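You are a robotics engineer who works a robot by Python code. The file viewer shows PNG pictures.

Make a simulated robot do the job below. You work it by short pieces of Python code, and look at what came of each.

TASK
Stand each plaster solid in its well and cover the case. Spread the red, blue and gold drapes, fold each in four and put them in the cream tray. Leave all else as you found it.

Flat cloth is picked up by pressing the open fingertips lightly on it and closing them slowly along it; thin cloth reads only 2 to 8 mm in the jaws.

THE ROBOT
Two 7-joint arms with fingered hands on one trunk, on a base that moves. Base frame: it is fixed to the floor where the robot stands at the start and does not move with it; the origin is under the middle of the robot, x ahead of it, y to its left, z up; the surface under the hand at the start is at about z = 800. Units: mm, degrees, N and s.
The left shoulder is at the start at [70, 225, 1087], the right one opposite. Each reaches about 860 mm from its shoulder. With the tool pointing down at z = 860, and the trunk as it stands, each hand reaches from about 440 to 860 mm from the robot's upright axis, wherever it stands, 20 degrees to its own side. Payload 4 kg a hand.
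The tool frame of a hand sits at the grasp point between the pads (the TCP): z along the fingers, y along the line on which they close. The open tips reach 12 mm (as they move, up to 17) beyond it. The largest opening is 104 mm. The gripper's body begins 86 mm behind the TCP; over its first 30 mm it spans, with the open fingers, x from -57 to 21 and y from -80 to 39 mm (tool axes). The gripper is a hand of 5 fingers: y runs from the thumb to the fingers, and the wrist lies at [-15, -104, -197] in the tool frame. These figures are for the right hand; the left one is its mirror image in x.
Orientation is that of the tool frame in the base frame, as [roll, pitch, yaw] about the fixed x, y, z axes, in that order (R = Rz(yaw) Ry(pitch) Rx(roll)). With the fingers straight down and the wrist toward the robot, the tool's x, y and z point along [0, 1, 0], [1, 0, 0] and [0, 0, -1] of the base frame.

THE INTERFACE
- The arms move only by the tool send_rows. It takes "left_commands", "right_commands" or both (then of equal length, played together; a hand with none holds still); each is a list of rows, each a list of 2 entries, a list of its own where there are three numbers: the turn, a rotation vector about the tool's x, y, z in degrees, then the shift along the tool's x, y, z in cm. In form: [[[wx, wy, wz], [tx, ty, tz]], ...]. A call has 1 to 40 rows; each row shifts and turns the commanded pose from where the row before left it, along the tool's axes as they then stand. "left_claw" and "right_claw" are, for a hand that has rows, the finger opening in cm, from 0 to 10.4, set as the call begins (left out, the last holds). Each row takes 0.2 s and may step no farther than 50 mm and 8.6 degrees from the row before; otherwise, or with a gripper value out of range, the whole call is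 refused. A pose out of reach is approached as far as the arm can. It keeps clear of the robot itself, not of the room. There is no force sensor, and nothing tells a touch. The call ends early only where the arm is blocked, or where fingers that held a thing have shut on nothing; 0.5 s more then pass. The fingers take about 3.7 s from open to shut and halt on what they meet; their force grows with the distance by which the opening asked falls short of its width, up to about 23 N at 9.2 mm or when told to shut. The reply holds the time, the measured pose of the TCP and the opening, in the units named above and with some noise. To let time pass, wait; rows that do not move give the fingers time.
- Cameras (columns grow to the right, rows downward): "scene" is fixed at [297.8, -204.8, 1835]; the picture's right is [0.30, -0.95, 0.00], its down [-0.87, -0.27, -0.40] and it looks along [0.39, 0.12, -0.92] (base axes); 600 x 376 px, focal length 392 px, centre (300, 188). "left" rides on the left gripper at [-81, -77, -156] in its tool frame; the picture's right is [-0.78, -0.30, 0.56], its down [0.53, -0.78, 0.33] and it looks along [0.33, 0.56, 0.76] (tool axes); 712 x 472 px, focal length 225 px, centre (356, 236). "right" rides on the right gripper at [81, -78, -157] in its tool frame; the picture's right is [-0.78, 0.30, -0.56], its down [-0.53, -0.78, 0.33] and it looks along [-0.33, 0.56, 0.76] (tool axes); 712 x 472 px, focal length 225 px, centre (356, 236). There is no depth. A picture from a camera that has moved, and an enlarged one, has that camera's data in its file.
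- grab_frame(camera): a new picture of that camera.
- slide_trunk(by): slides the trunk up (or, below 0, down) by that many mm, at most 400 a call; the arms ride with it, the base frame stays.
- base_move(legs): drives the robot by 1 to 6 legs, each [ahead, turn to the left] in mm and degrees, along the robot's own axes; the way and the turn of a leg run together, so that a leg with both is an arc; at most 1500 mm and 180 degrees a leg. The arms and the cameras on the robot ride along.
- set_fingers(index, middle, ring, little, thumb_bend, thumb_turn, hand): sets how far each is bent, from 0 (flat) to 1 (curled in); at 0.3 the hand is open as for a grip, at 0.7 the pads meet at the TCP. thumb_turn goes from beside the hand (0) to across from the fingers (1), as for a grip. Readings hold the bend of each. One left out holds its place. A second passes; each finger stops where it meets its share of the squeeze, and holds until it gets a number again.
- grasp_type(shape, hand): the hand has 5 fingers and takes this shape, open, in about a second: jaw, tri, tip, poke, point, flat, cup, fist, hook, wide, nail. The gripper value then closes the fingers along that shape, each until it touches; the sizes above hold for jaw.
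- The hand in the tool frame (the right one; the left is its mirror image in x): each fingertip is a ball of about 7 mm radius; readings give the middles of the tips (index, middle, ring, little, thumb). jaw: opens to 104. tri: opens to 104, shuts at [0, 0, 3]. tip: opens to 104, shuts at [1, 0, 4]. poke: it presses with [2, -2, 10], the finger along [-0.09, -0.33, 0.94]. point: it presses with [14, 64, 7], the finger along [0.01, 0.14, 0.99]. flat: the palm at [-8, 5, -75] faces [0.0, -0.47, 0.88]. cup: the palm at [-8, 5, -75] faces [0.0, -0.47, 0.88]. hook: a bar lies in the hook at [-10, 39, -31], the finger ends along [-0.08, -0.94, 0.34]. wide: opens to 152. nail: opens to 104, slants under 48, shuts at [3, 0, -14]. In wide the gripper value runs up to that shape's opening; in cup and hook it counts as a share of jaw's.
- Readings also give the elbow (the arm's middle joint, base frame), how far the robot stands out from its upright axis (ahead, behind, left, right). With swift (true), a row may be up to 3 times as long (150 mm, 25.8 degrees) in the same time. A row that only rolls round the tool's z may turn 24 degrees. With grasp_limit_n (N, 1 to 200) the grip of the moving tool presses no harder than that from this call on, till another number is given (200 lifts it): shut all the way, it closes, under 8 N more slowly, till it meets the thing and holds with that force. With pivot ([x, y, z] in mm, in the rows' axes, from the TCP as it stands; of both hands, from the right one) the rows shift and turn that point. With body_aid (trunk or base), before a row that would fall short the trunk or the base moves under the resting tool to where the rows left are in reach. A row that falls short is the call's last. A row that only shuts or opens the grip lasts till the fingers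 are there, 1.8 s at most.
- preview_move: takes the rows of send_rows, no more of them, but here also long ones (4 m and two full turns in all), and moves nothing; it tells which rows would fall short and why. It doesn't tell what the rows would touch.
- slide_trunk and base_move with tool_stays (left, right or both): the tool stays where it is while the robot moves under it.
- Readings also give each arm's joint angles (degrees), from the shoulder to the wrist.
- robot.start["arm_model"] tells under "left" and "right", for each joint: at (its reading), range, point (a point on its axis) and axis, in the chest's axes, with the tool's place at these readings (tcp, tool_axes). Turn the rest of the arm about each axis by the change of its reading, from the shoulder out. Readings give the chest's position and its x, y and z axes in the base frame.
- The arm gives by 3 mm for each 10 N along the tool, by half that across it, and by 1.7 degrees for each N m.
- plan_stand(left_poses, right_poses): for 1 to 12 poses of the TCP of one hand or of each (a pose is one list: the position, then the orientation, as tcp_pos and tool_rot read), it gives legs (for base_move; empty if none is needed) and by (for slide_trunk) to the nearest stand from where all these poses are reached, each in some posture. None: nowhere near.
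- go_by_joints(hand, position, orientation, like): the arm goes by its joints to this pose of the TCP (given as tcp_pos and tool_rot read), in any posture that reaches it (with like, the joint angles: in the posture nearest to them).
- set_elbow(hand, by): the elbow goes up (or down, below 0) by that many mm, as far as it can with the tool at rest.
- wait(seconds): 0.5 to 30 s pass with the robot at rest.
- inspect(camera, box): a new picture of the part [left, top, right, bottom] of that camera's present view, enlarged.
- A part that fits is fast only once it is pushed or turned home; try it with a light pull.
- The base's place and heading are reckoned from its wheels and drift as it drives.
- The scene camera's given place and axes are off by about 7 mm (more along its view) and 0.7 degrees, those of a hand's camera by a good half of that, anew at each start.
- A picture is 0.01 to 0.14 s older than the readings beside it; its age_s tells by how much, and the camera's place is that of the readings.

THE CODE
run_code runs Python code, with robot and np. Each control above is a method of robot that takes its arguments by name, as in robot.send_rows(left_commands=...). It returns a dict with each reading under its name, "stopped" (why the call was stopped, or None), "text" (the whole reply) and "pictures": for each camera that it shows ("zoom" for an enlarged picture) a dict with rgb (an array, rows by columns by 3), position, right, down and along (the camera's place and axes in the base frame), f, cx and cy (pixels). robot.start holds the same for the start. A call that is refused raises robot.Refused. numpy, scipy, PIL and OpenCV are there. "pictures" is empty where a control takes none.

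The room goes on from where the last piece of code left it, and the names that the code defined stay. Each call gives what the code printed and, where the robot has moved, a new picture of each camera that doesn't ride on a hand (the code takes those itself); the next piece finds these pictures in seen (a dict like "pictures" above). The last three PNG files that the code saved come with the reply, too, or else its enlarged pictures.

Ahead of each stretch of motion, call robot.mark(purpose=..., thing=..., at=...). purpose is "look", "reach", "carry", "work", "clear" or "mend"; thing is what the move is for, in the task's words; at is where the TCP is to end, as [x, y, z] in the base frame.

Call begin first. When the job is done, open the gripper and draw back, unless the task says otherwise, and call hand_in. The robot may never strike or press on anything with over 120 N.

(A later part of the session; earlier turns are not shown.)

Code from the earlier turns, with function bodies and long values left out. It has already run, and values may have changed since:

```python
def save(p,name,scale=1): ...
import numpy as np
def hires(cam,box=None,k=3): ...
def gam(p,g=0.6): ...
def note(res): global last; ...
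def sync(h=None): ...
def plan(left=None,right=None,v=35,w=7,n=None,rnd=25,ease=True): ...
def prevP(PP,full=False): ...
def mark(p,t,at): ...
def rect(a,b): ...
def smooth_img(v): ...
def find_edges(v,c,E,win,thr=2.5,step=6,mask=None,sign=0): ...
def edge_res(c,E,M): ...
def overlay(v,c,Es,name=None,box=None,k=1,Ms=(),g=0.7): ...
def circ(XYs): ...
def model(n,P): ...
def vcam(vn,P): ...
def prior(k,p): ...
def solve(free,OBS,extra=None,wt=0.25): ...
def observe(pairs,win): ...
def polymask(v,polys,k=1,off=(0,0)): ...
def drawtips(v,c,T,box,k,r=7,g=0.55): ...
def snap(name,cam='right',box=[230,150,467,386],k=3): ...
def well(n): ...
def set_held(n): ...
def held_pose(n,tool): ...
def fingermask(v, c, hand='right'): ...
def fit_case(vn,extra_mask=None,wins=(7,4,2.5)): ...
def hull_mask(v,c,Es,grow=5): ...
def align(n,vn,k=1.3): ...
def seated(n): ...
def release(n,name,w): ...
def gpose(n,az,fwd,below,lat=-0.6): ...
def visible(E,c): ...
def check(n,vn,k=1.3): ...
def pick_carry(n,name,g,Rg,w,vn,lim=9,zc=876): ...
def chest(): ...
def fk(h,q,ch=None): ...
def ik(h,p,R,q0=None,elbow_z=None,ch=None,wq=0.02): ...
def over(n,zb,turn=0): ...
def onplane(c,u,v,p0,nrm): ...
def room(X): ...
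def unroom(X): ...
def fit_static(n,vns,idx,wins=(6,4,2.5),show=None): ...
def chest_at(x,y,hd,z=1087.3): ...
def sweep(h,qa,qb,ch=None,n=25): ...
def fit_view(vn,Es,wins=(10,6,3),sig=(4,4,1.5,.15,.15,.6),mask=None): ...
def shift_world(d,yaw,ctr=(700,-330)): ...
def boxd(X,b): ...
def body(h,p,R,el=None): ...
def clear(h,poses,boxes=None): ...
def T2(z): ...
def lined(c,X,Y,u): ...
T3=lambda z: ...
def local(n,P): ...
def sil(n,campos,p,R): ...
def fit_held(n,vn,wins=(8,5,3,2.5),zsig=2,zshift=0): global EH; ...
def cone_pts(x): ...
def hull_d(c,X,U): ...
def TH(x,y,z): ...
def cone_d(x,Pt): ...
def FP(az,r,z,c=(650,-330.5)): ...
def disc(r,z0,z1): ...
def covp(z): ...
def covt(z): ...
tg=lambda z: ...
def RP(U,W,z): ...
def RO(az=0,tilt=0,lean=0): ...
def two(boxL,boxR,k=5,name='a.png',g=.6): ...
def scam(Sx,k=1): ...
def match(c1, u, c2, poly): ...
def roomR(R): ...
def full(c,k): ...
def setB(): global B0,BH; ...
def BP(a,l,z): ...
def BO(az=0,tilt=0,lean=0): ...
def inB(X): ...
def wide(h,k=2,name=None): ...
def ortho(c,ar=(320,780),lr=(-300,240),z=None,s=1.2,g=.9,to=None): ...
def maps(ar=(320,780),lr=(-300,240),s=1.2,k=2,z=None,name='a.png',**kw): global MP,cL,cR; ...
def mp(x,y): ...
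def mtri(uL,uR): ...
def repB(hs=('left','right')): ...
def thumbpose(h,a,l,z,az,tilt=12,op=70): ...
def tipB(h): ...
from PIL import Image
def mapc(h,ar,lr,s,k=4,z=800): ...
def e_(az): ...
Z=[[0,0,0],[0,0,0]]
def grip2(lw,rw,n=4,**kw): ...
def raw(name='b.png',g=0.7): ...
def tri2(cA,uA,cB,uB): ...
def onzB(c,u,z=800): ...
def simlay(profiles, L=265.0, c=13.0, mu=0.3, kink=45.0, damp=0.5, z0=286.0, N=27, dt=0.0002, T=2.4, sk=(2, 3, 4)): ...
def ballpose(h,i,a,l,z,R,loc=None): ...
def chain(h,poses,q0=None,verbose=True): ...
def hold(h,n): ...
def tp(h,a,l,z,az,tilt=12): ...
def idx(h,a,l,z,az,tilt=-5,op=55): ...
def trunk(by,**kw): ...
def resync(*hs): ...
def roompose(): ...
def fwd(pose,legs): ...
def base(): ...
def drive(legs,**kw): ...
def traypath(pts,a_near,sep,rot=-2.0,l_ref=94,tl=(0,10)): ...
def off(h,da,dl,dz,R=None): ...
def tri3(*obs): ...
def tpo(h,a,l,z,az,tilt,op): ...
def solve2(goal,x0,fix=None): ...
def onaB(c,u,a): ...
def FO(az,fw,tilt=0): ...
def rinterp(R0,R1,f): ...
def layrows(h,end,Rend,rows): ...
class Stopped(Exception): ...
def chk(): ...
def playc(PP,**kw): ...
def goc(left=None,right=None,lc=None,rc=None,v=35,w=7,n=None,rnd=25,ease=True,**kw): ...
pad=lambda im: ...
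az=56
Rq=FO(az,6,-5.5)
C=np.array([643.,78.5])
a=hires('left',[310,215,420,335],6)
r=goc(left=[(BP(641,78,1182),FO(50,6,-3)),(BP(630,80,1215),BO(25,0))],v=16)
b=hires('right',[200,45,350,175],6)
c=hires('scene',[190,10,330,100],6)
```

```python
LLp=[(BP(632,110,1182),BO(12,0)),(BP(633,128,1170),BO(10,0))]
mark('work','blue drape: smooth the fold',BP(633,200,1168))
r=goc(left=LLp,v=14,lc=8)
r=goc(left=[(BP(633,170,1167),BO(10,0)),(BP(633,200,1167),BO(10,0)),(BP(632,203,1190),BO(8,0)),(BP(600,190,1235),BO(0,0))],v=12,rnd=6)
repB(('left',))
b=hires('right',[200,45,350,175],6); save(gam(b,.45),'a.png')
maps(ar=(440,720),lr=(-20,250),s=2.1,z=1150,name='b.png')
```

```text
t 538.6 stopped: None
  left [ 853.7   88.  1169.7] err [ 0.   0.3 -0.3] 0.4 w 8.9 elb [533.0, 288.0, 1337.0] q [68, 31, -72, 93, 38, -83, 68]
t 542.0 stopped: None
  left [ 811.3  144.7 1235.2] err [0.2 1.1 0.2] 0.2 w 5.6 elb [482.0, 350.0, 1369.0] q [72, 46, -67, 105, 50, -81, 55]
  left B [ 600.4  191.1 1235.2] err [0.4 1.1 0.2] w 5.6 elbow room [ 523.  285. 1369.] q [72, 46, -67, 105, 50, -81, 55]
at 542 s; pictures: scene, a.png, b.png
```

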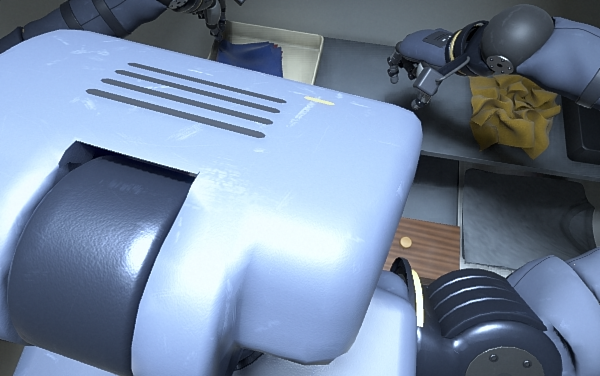

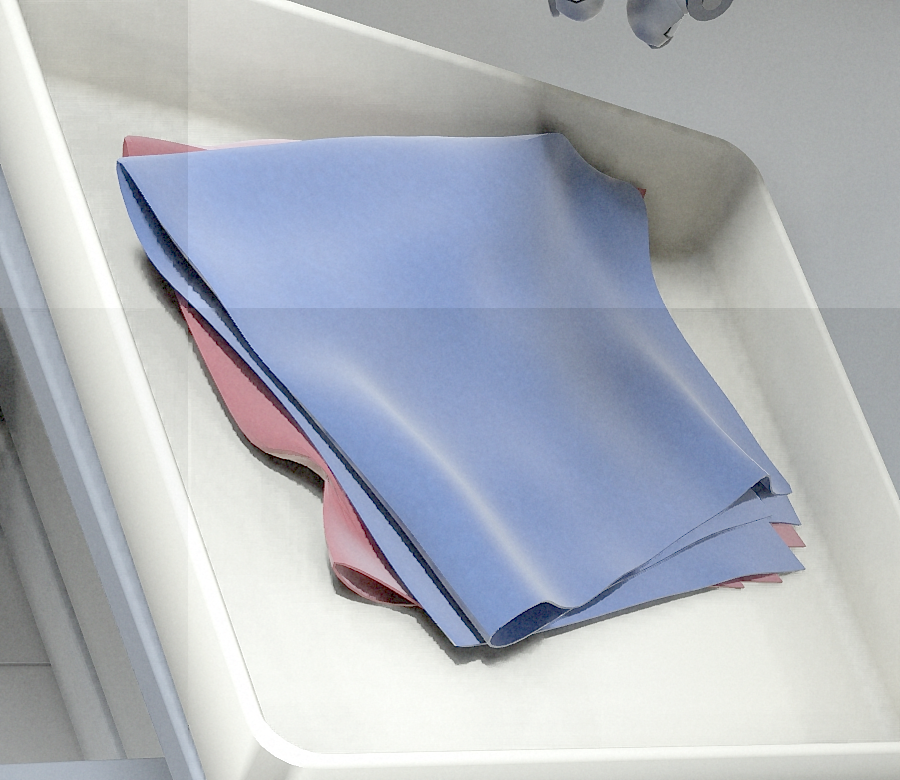

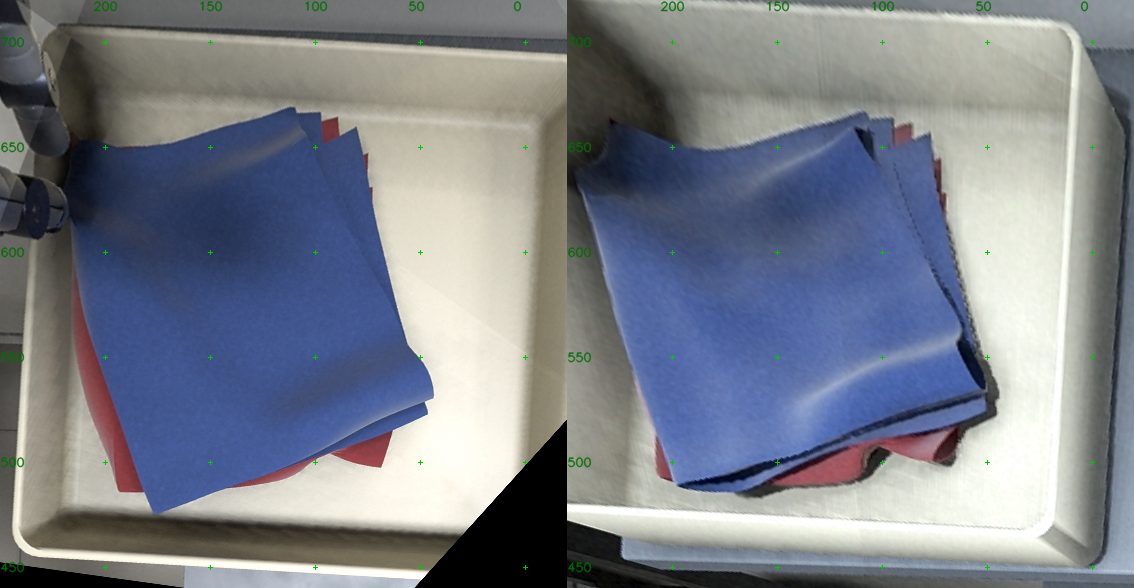

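```python
mark('mend','blue drape: draw it off the tray wall',BP(618,92,1160))
r=goc(left=[(BP(620,125,1200),BO(0,0)),(BP(622,114,1170),BO(0,0))],v=20)
r=goc(left=[(BP(622,114,1159.5),BO(0,0))],v=6)
repB(('left',)); print(tipB('left'))
r=goc(left=[(BP(617,91,1159.5),BO(-3,0))],v=6)
repB(('left',))
b=hires('right',[200,45,350,175],6); save(gam(b,.45),'a.png')
maps(ar=(440,720),lr=(-20,250),s=2.1,z=1150,name='b.png')
```

```text
t 544.0 stopped: None
  left [ 845.7   72.3 1169.6] err [ 0.6  0.2 -0.4] 0.2 w 5.6 elb [527.0, 295.0, 1337.0] q [68, 32, -72, 96, 40, -78, 61]
t 545.3 stopped: None
  left [ 845.5   72.7 1160.9] err [0.4 0.6 1.4] 0.2 w 8.5 elb [526.0, 295.0, 1332.0] q [67, 32, -73, 95, 39, -77, 61]
  left B [ 622.5  114.5 1160.9] err [0.5 0.5 1.4] w 8.5 elbow room [ 559.  225. 1332.] q [67, 32, -73, 95, 39, -77, 61]
[[ 634.4  113.3 1157. ]
 [ 610.   114.6 1157.7]]
t 546.9 stopped: None
  left [ 843.6   49.4 1160.8] err [-0.3  0.8  1.3] 0.2 w 7.6 elb [533.0, 285.0, 1330.0] q [67, 30, -73, 95, 39, -77, 60]
  left B [ 616.8   91.8 1160.8] err [-0.2  0.8  1.3] w 7.6 elbow room [ 565.  214. 1330.] q [67, 30, -73, 95, 39, -77, 60]
at 547 s; pictures: scene, a.png, b.png
```

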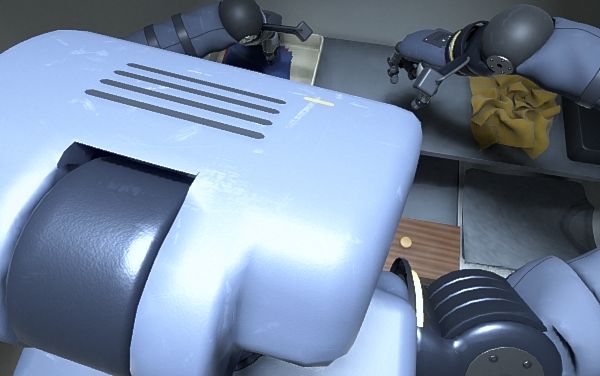

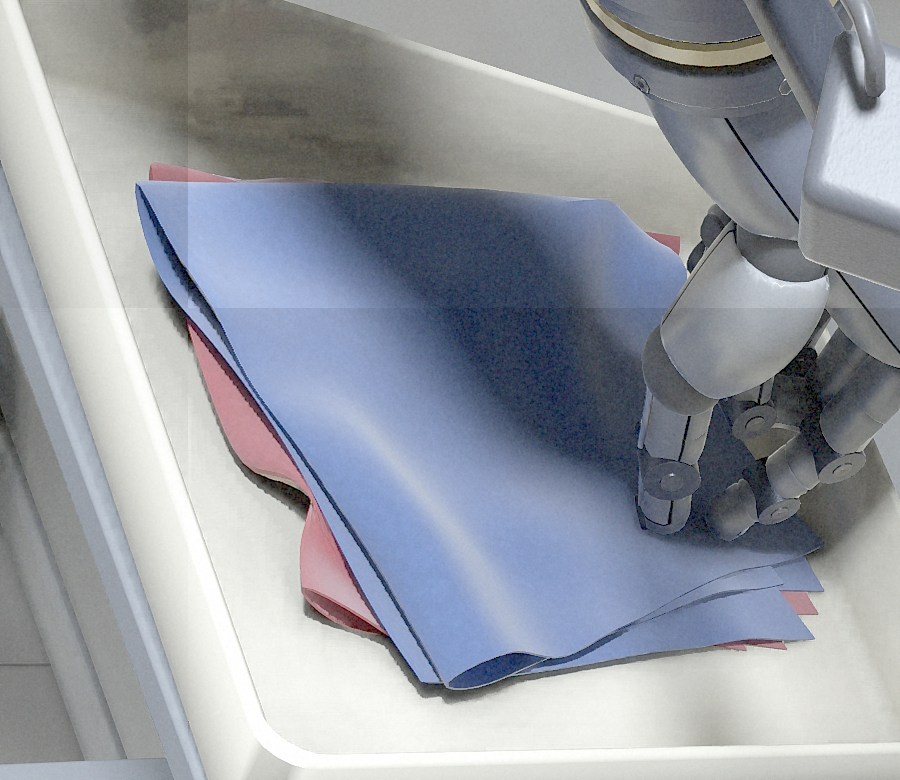

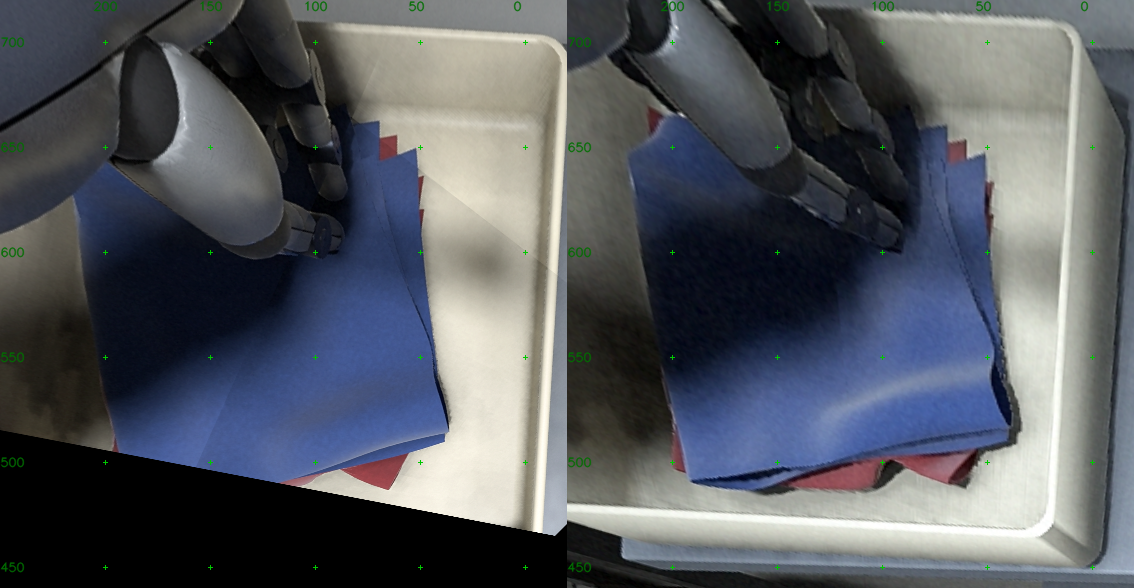

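```python
LLp=[(BP(615,90,1180),BO(-3,2)),tpo('left',545,62,1188,0,18,8)]
mark('mend','blue drape: roll the top ply back',LLp[-1][0])
r=goc(left=LLp,v=16)
repB(('left',)); print(tipB('left'))
b=hires('right',[200,45,350,175],6); save(gam(b,.45),'a.png')
maps(ar=(440,720),lr=(-20,250),s=2.1,z=1150,name='b.png')
```

```text
t 548.9 stopped: None
  left [ 786.2   10.4 1196. ] err [-0.5  0.5  1.2] 0.4 w 8.3 elb [521.0, 292.0, 1318.0] q [65, 32, -79, 118, 15, -88, 80]
  left B [ 553.9   62.6 1196. ] err [-0.5  0.6  1.2] w 8.3 elbow room [ 554.  223. 1318.] q [65, 32, -79, 118, 15, -88, 80]
[[ 566.4   61.4 1196. ]
 [ 543.    62.7 1189.1]]
at 549 s; pictures: scene, a.png, b.png
```

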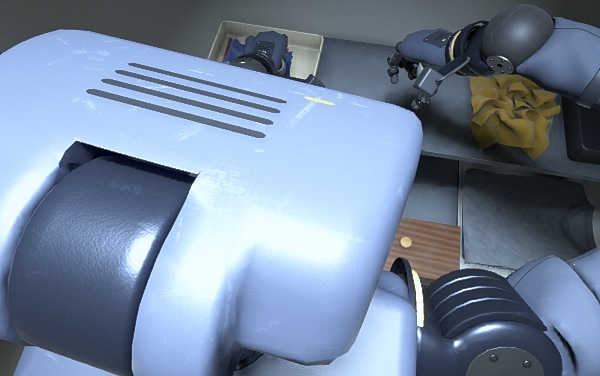

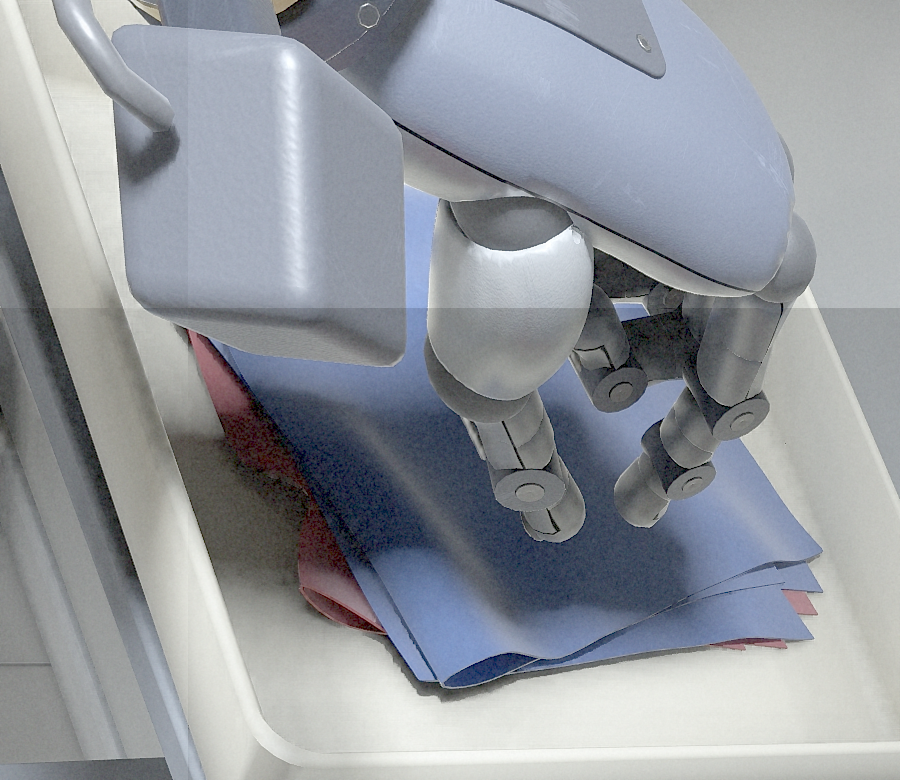

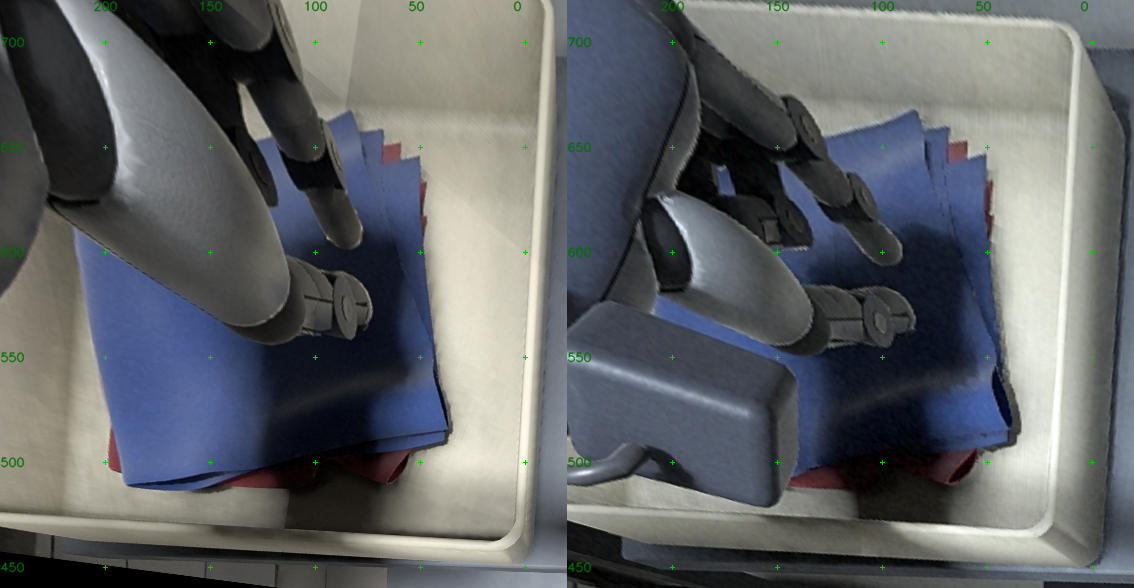

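```python
r=goc(left=[tpo('left',536,60,1174,0,18,8),tpo('left',533,60,1164,0,18,8)],v=8)
print(tipB('left')); repB(('left',))
b=hires('right',[235,120,350,175],7); i1=gam(b,.45)['rgb']
r=goc(left=[tpo('left',521,58,1164,-3,18,8)],v=5)
print(tipB('left')); repB(('left',))
b=hires('right',[235,120,350,175],7); i2=gam(b,.45)['rgb']
Image.fromarray(np.vstack([i1,i2])).save('a.png')
maps(ar=(440,720),lr=(-20,250),s=2.1,z=1150,name='b.png')
```

```text
t 550.5 stopped: None
  left [ 775.     6.2 1171.7] err [-0.2  0.2  0.9] 0.4 w 8.3 elb [515.0, 290.0, 1303.0] q [62, 32, -81, 119, 11, -88, 82]
[[ 554.7   59.  1171.7]
 [ 531.3   60.4 1164.8]]
  left B [ 542.2   60.3 1171.7] err [-0.2  0.3  0.9] w 8.3 elbow room [ 548.  222. 1303.] q [62, 32, -81, 119, 11, -88, 82]
t 551.8 stopped: None
  left [ 763.8    1.7 1171.3] err [0.  0.1 0.5] 0.2 w 8.3 elb [510.0, 295.0, 1302.0] q [61, 33, -81, 121, 11, -87, 81]
[[ 542.8   55.8 1171.3]
 [ 519.5   58.3 1164.4]]
  left B [ 530.4   57.6 1171.3] err [0.1 0.1 0.5] w 8.3 elbow room [ 544.  227. 1302.] q [61, 33, -81, 121, 11, -87, 81]
at 552 s; pictures: scene, a.png, b.png
```

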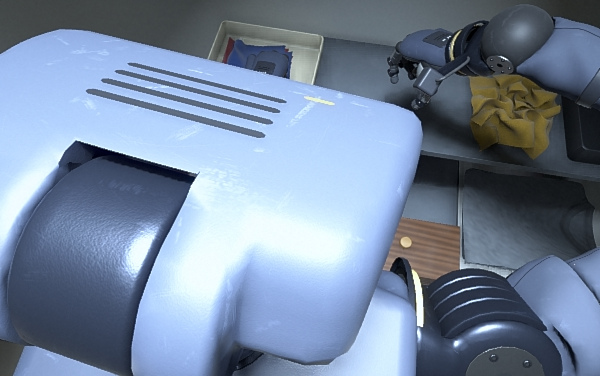

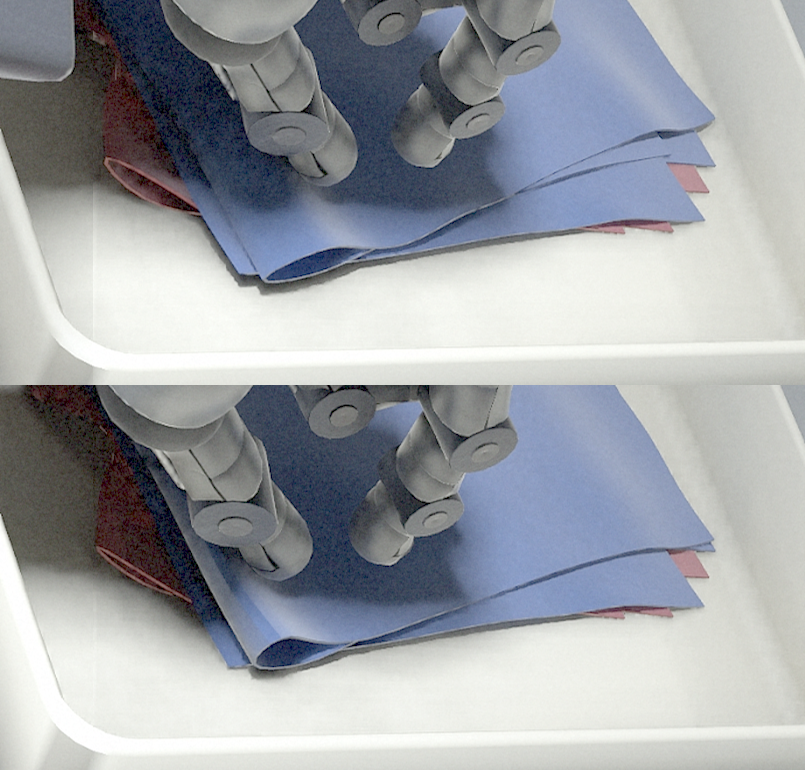

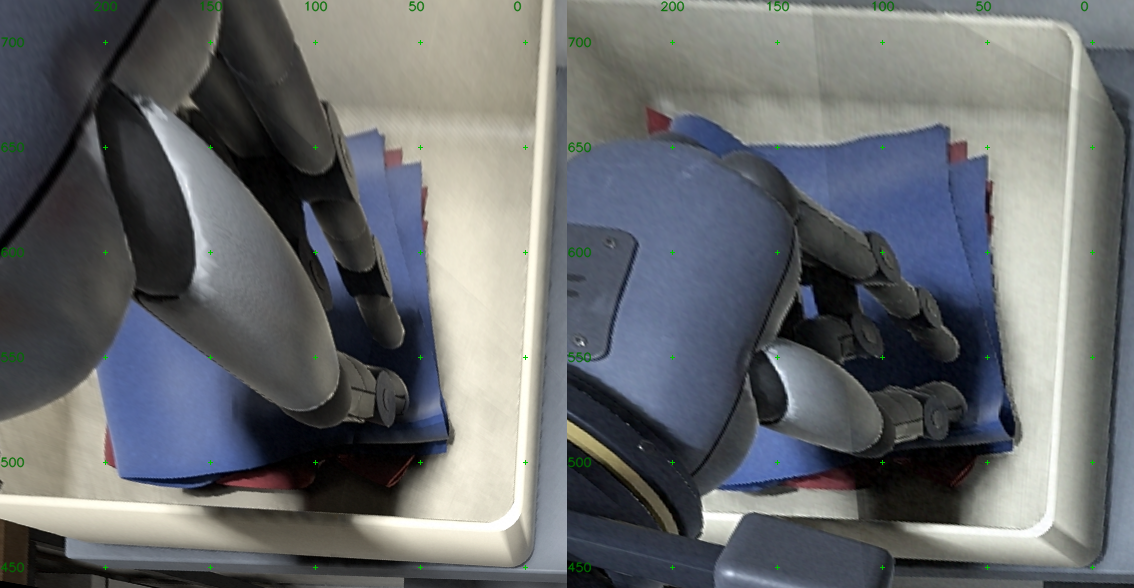

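```python
mark('clear','blue drape',BP(490,110,1290))
r=goc(left=[tpo('left',517,57,1164.5,-4,18,8),tpo('left',517,57,1185,-4,16,8),(BP(520,75,1240),BO(-8,8)),(BP(490,110,1290),BO(-20,0))],v=16,rnd=5)
repB(('left',))
maps(ar=(440,720),lr=(-20,250),s=2.1,z=1150,name='b.png')
c=hires('scene',[440,40,600,190],6); save(gam(c,.5),'a.png')
b=hires('right',[330,330,480,472],6); save(gam(b,.5),'c.png')
```

```text
t 554.5 stopped: None
  left [ 715.6   47.9 1290.3] err [0.1 1.1 0.3] 0.2 w 8.3 elb [489.0, 349.0, 1389.0] q [76, 45, -64, 125, 60, -87, 53]
  left B [ 490.3  111.  1290.3] err [0.3 1.  0.3] w 8.3 elbow room [ 530.  284. 1389.] q [76, 45, -64, 125, 60, -87, 53]
at 555 s; pictures: scene, b.png, a.png, c.png
```

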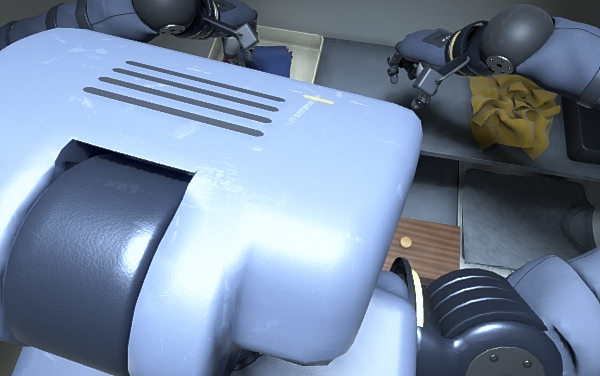

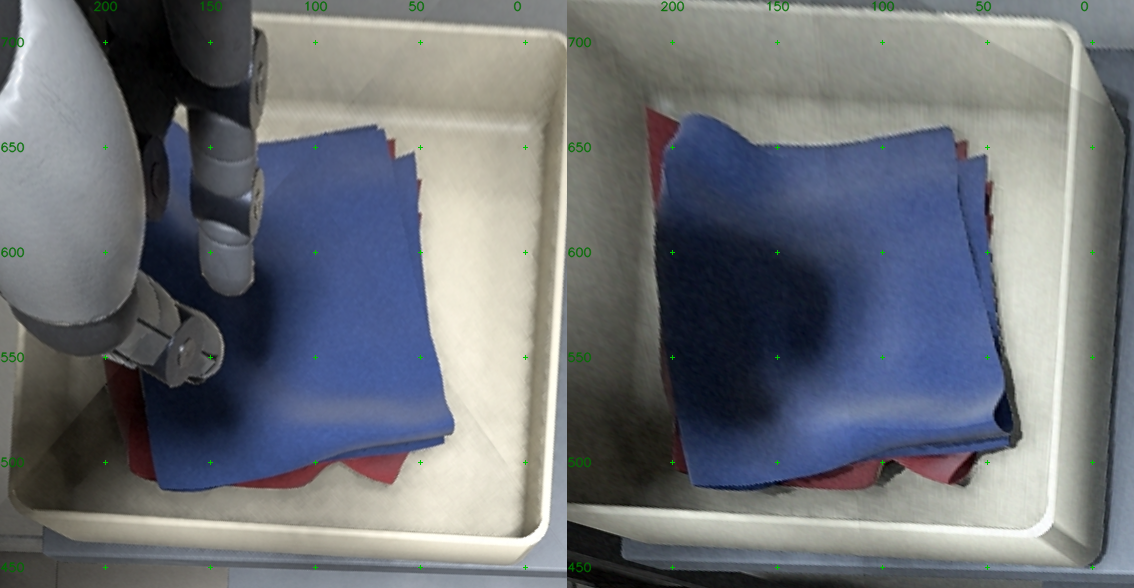

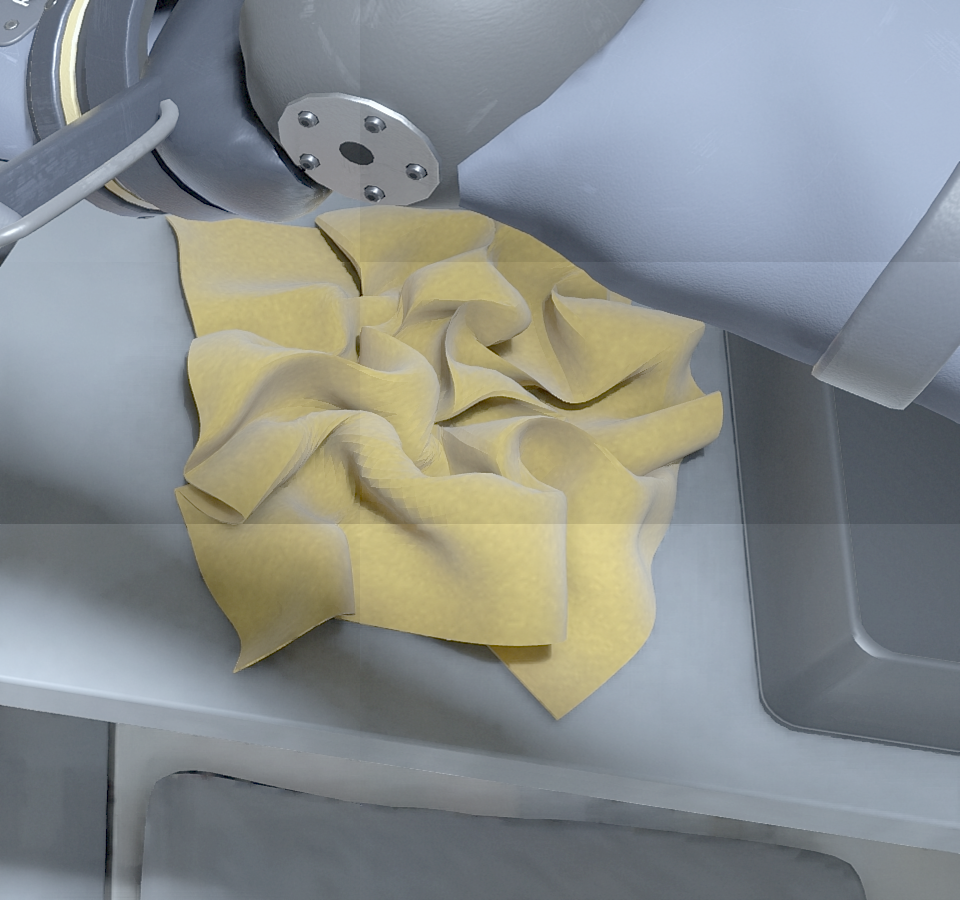

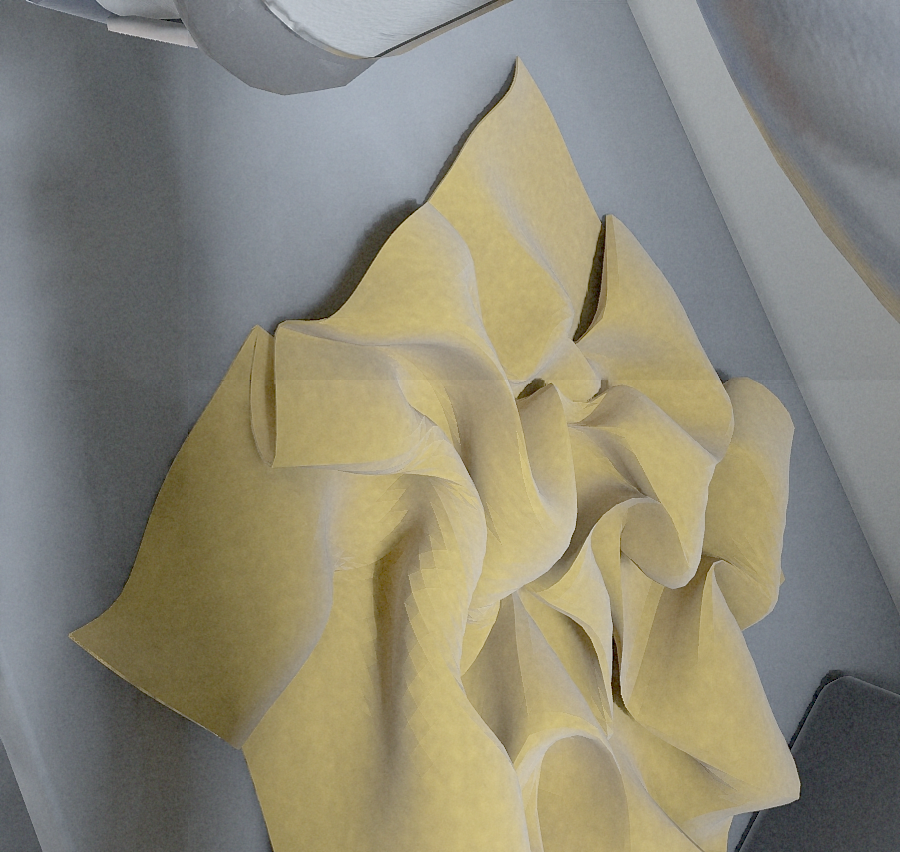

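```python
print('FL',tri3((c,(235,672)),(b,(69,636))),'BL',tri3((c,(167,215)),(b,(518,58))))
for z in (1140,1146): print(z,'FL s',onzB(c,(235,672),z),'FL r',onzB(b,(69,636),z),'BL s',onzB(c,(167,215),z),'BL r',onzB(b,(518,58),z),'FR s',onzB(c,(557,719),z))
print('FL edges',onzB(b,(120,595),1141),onzB(b,(175,460),1141),onzB(b,(240,746),1141))
print('FR edges',onzB(c,(492,648),1141),onzB(c,(640,645),1141))
print('black tray',onzB(c,(765,705),1184),onzB(c,(765,705),1170), 'shelf edge',onzB(c,(300,738),1138.8),onzB(c,(700,790),1138.8))
print(roompose())
```

```text
FL (array([ 459.6, -364.2, 1142.4]), [10.7, 10.7]) BL (array([ 799.3, -424.6,  980.7]), [4.1, 4.1])
1140 FL s [ 469.7 -375.2 1140. ] FL r [ 453.6 -354.6 1140. ] BL s [ 661.5 -358.7 1140. ] BL r [ 643.7 -334.9 1140. ] FR s [ 466.5 -480.8 1140. ]
1146 FL s [ 465.9 -372.6 1146. ] FL r [ 451.5 -350.8 1146. ] BL s [ 656.1 -356.2 1146. ] BL r [ 638.  -331.6 1146. ] FR s [ 462.8 -477.2 1146. ]
FL edges [ 466.7 -356.1 1141. ] [ 490.6 -344.  1141. ] [ 478.8 -399.7 1141. ]
FR edges [ 490.5 -461.1 1141. ] [ 498.6 -510.7 1141. ]
black tray [ 453.4 -519.8 1184. ] [ 462.4 -529.4 1170. ] shelf edge [ 448.  -396.1 1138.8] [ 446.8 -525.5 1138.8]
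(np.float64(229.52372344194092), np.float64(-171.67361584514794), 1.950000000000001)
at 555 s; pictures: none, as the robot has not moved
```

```python
FLw=BP(453.6,-354.6,1140); FRw=BP(450,-460,1140)
mark('reach','gold drape',FLw+np.array([0,0,60]))
r=drive([[0,-33.3]])
print(inB(FLw),inB(FRw)); repB()
f=inB(FLw)
LLp=[(BP(530,50,1270),BO(-5,0)),(BP(f[0]+19,f[1]+4,1205),BO(11,0))]
RRp=[(BP(500,-240,1290),BO(35,0))]
chain('left',LLp); chain('right',RRp)
PP=plan(left=LLp,right=RRp,v=28); print(prevP(PP))
maps(ar=(480,820),lr=(-260,140),s=1.5,z=1141)
```

```text
base room [ 229.7 -170.4    0. ] -32.1
drive None [ 229.7 -170.4  -32.2]
[ 575.   -40.5 1140. ] [ 631.2 -129.8 1140. ]
  left B [ 490.4  113.3 1290.4] err [ 0.  0. -1.] w 8.3 elbow room [ 733.   40. 1389.] q [76, 45, -64, 125, 60, -87, 53]
  right B [ 459.5 -168.1 1297.4] err [ 0.  0. -1.] w 43.4 elbow room [ 146. -713. 1541.] q [128, 60, -123, 127, 88, -46, 28]
   left [ 530.   50. 1270.] err 0.0 [ 77.  28. -71. 113.  49. -96.  70.] elbow [ 367.  366. 1380.]
   left [ 594.  -36. 1205.] err 0.0 [ 75.   8. -78.  86.  37. -95.  82.] elbow [ 393.  251. 1359.]
   right [ 500. -240. 1290.] err 0.0 [ 127.   67. -125.  118.   93.  -47.   15.] elbow [ 195. -520. 1518.]
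preview 10 rows: every row is in reach
True
at 557 s; pictures: scene, a.png
```

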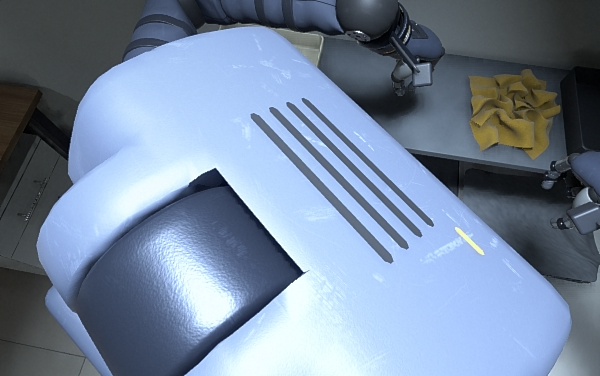

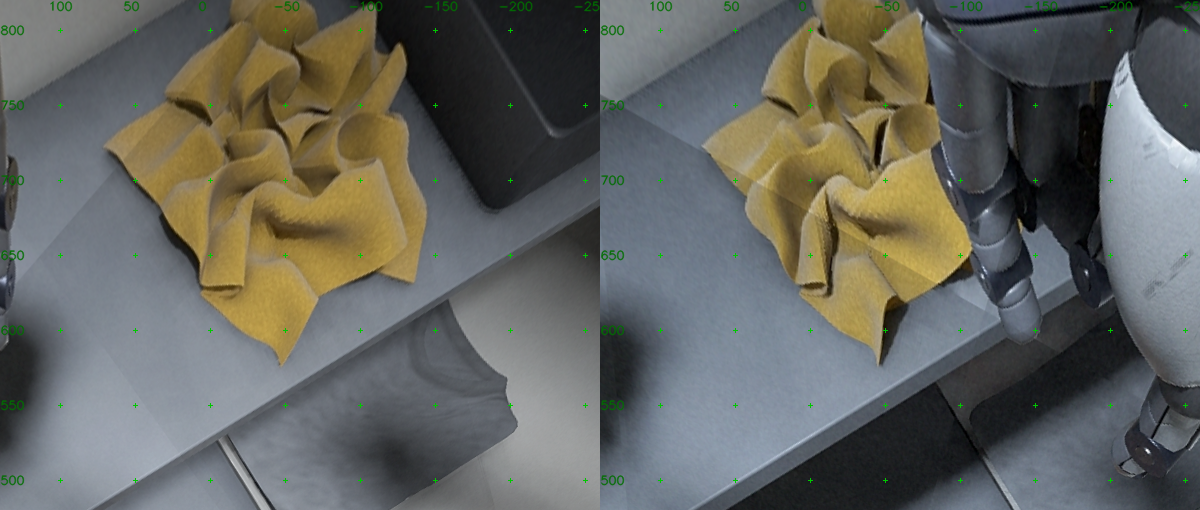

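```python
def pix(c,P):
    d=P-np.array(c['position']); z=d@np.array(c['along']); return np.array([c['cx']+c['f']*d@np.array(c['right'])/z,c['cy']+c['f']*d@np.array(c['down'])/z])
cl=robot.grab_frame(camera='left')['pictures']['left']; cr=robot.grab_frame(camera='right')['pictures']['right']
pl=pix(cl,BP(625,-70,1150)); pr=pix(cr,BP(625,-70,1150)); print(pl,pr)
a=hires('left',[int(pl[0]-50),int(pl[1]-45),int(pl[0]+50),int(pl[1]+45)],7); b=hires('right',[int(pr[0]-50),int(pr[1]-45),int(pr[0]+50),int(pr[1]+45)],7)
Image.fromarray(np.hstack([gam(a,.6)['rgb'],gam(b,.6)['rgb']])).save('a.png')
```

```text
[432.2 153.4] [353.6 211.1]
at 557 s; pictures: a.png
```

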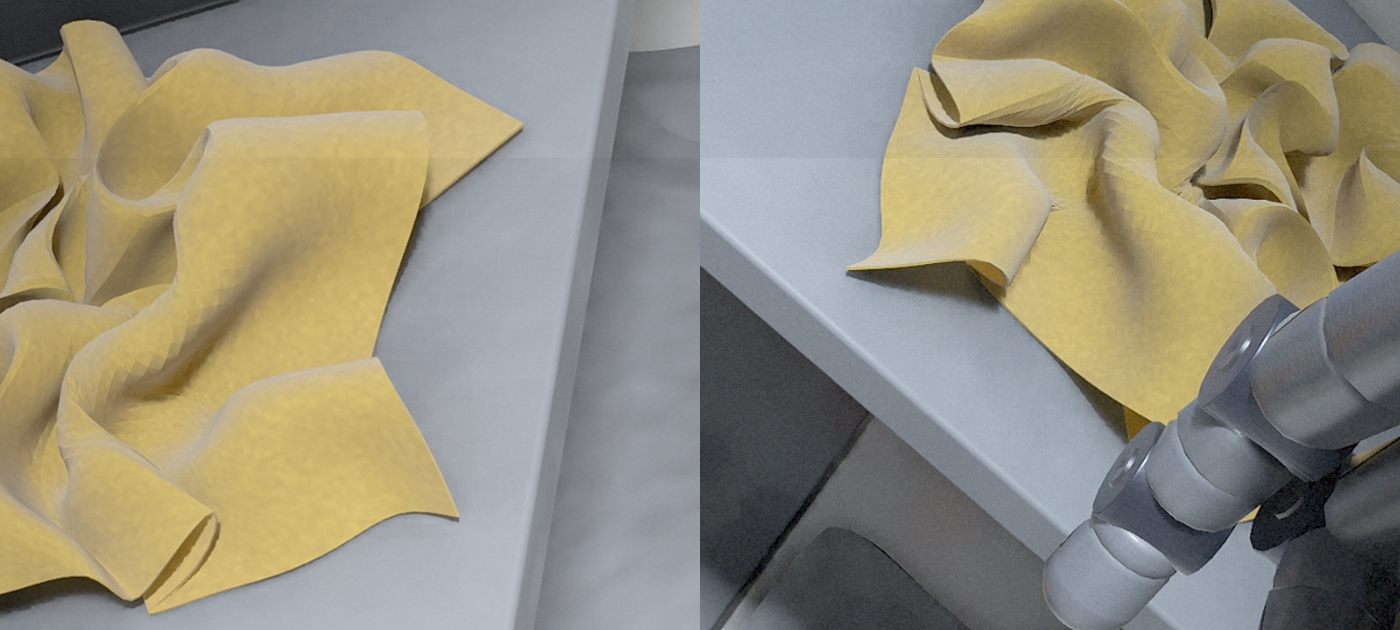

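```python
for nm,u,v in [('tip',(459,518),(146,270)),('front pleat apex',(377,358),(307,287)),('left pleat',(150,613),(219,68)),('ridge end',(212,425),(355,205)),('left edge bend',(395,514),(181,245))]:
    print(nm,tri3((a,u),(b,v)))
print('z-fold inner',onzB(b,(268,262),1146),onzB(b,(268,262),1142),'FR',onzB(a,(523,125),1140.5))
```

```text
tip (array([ 574.5,  -43.1, 1141.6]), [0.0, 0.0])
front pleat apex (array([ 608. ,  -61.4, 1156.2]), [0.4, 0.4])
left pleat (array([ 621.3,    8.5, 1144. ]), [1.0, 1.0])
ridge end (array([ 645. ,  -37.4, 1143.8]), [2.3, 2.3])
left edge bend (array([ 588.1,  -38.1, 1141. ]), [0.2, 0.2])
z-fold inner [ 608.6  -49.1 1146. ] [ 612.   -47.7 1142. ] FR [ 629.7 -129.8 1140.5]
at 557 s; pictures: none, as the robot has not moved
```

```python
Rq=BO(22,-2.5)
LLp=[(BP(545,40,1262),BO(0,0)),(BP(588,-36,1200),BO(20,-2)),(BP(589,-37,1166),Rq)]
RRp=[(BP(485,-235,1292),BO(38,0)),(BP(500,-285,1280),BO(35,0))]
chain('left',LLp); 
PP=plan(left=LLp,right=RRp,v=26); assert prevP(PP)
mark('reach','gold drape: left front corner',BP(589,-37,1152))
r=playc(PP,lc=31,rc=31)
repB(); print(tipB('left'))
maps(ar=(520,720),lr=(-180,60),s=2.4,z=1141)
```

```text
left [ 545.   40. 1262.] err 0.0 [ 77.  25. -72. 109.  46. -97.  74.] elbow [ 375.  347. 1378.]
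   left [ 588.  -36. 1200.] err 0.0 [  75.    5.  -77.   83.   38. -100.   89.] elbow [ 393.  236. 1357.]
   left [ 589.  -37. 1166.] err 0.0 [ 72.   4. -79.  81.  36. -98.  91.] elbow [ 388.  232. 1340.]
preview 12 rows: every row is in reach
t 560.1 stopped: None
  left [ 767.9 -420.7 1165.8] err [-0.9 -0.5 -0.2] 0.3 w 29.4 elb [699.0, -92.0, 1338.0] q [72, 4, -78, 81, 35, -98, 91]
  right [ 583.6 -608.4 1278.8] err [-0.3 -0.4 -1.2] 0.3 w 30.8 elb [178.0, -697.0, 1492.0] q [124, 73, -122, 115, 95, -50, 5]
  left B [ 588.4  -37.8 1165.8] err [-0.6 -0.8 -0.2] w 29.4 elbow room [ 681. -181. 1338.] q [72, 4, -78, 81, 35, -98, 91]
  right B [ 499.8 -285.5 1278.8] err [-0.2 -0.5 -1.2] w 30.8 elbow room [  87. -714. 1492.] q [124, 73, -122, 115, 95, -50, 5]
[[ 609.1  -29.2 1161.6]
 [ 566.1  -46.3 1163.4]]
at 560 s; pictures: scene, a.png
```

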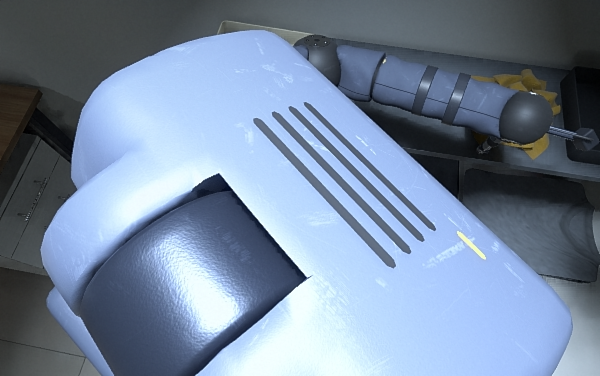

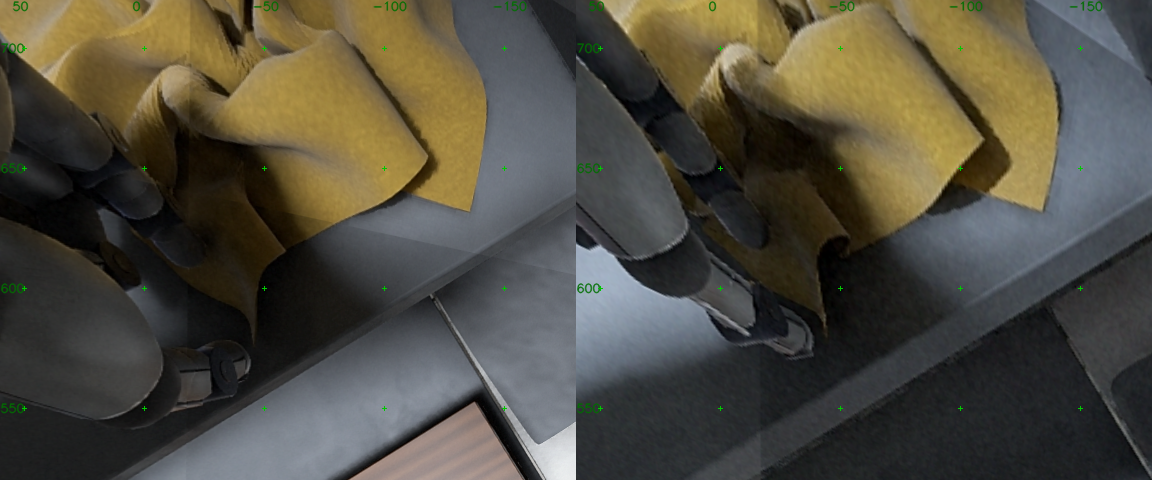

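```python
r=goc(left=[(BP(591,-37,1151),Rq)],v=6)
repB(('left',)); print(tipB('left'))
a=hires('left',[315,225,425,345],6); i1=gam(a,.5)['rgb']
r=robot.send_rows(left_commands=[Z]*3,left_claw=0,grasp_limit_n=13); note(r); print(r['stopped'])
repB(('left',)); print(tipB('left'))
a=hires('left',[315,225,425,345],6); i2=gam(a,.5)['rgb']
Image.fromarray(np.hstack([i1,i2])).save('a.png')
```

```text
t 561.6 stopped: None
  left [ 770.7 -421.3 1153.1] err [ 0.1 -0.2  2.1] 0.5 w 30.4 elb [697.0, -91.0, 1332.0] q [70, 4, -79, 80, 34, -97, 91]
  left B [ 591.2  -37.1 1153.1] err [ 0.2 -0.1  2.1] w 30.4 elbow room [ 680. -179. 1332.] q [70, 4, -79, 80, 34, -97, 91]
[[ 611.9  -28.6 1149. ]
 [ 568.9  -45.7 1150.6]]
None
  left B [ 591.2  -37.2 1152.8] err [ 0.2 -0.2  1.8] w 0.0 elbow room [ 680. -179. 1332.] q [70, 4, -79, 80, 34, -97, 91]
[[ 597.   -37.6 1147.7]
 [ 587.6  -36.6 1149.2]]
at 564 s; pictures: scene, a.png
```

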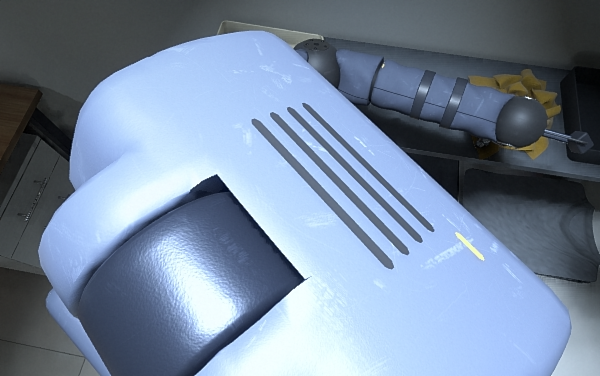

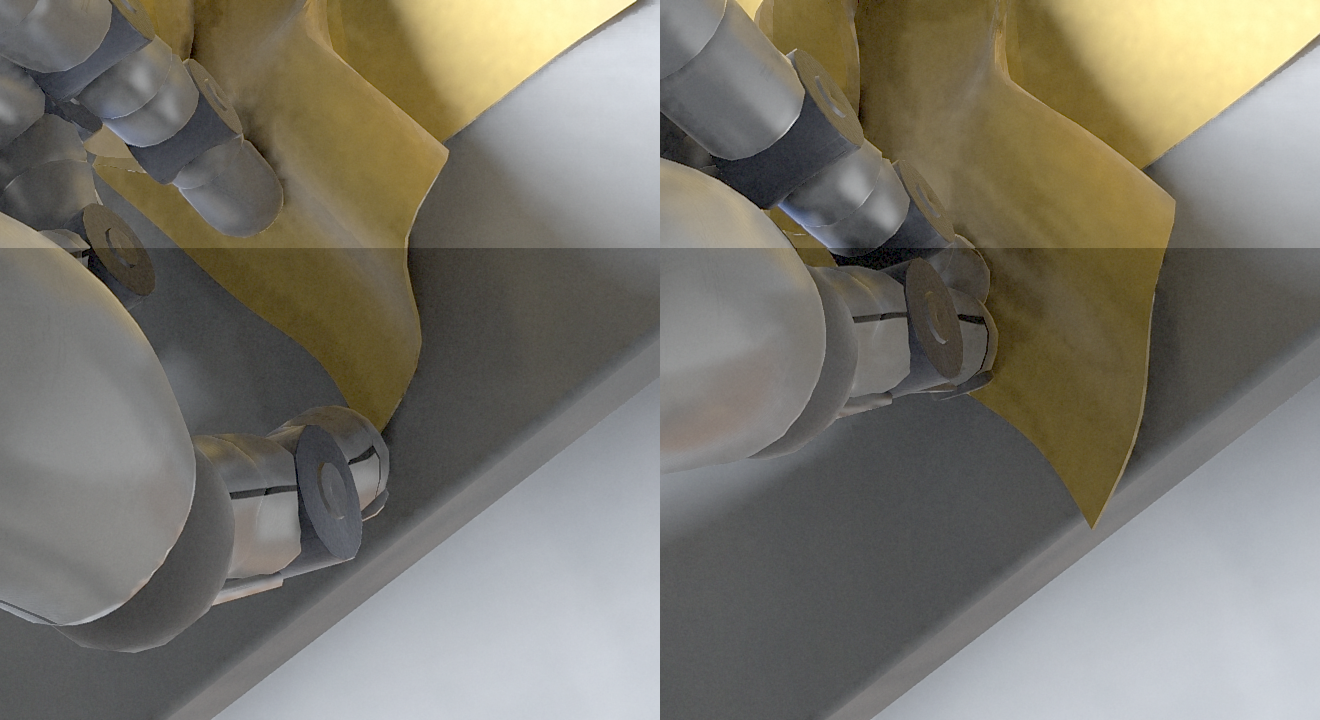

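```python
r=goc(left=[(BP(591,-37,1166),Rq)],v=7)
repB(('left',))
a=hires('left',[315,225,425,345],6); 
cr=robot.grab_frame(camera='right')['pictures']['right']; pr=pix(cr,BP(590,-45,1150))
b=hires('right',[int(pr[0]-35),int(pr[1]-35),int(pr[0]+35),int(pr[1]+37)],10)
Image.fromarray(np.hstack([gam(a,.5)['rgb'],gam(b,.5)['rgb']])).save('a.png')
maps(ar=(520,720),lr=(-180,60),s=2.4,z=1141,name='b.png')
```

```text
t 565.4 stopped: None
  left [ 770.1 -421.3 1166.1] err [-0.5 -0.2  0.1] 0.3 w 0.0 elb [698.0, -92.0, 1337.0] q [71, 4, -78, 81, 35, -98, 90]
  left B [ 590.7  -37.4 1166.1] err [-0.3 -0.4  0.1] w 0.0 elbow room [ 680. -181. 1337.] q [71, 4, -78, 81, 35, -98, 90]
at 565 s; pictures: scene, a.png, b.png
```

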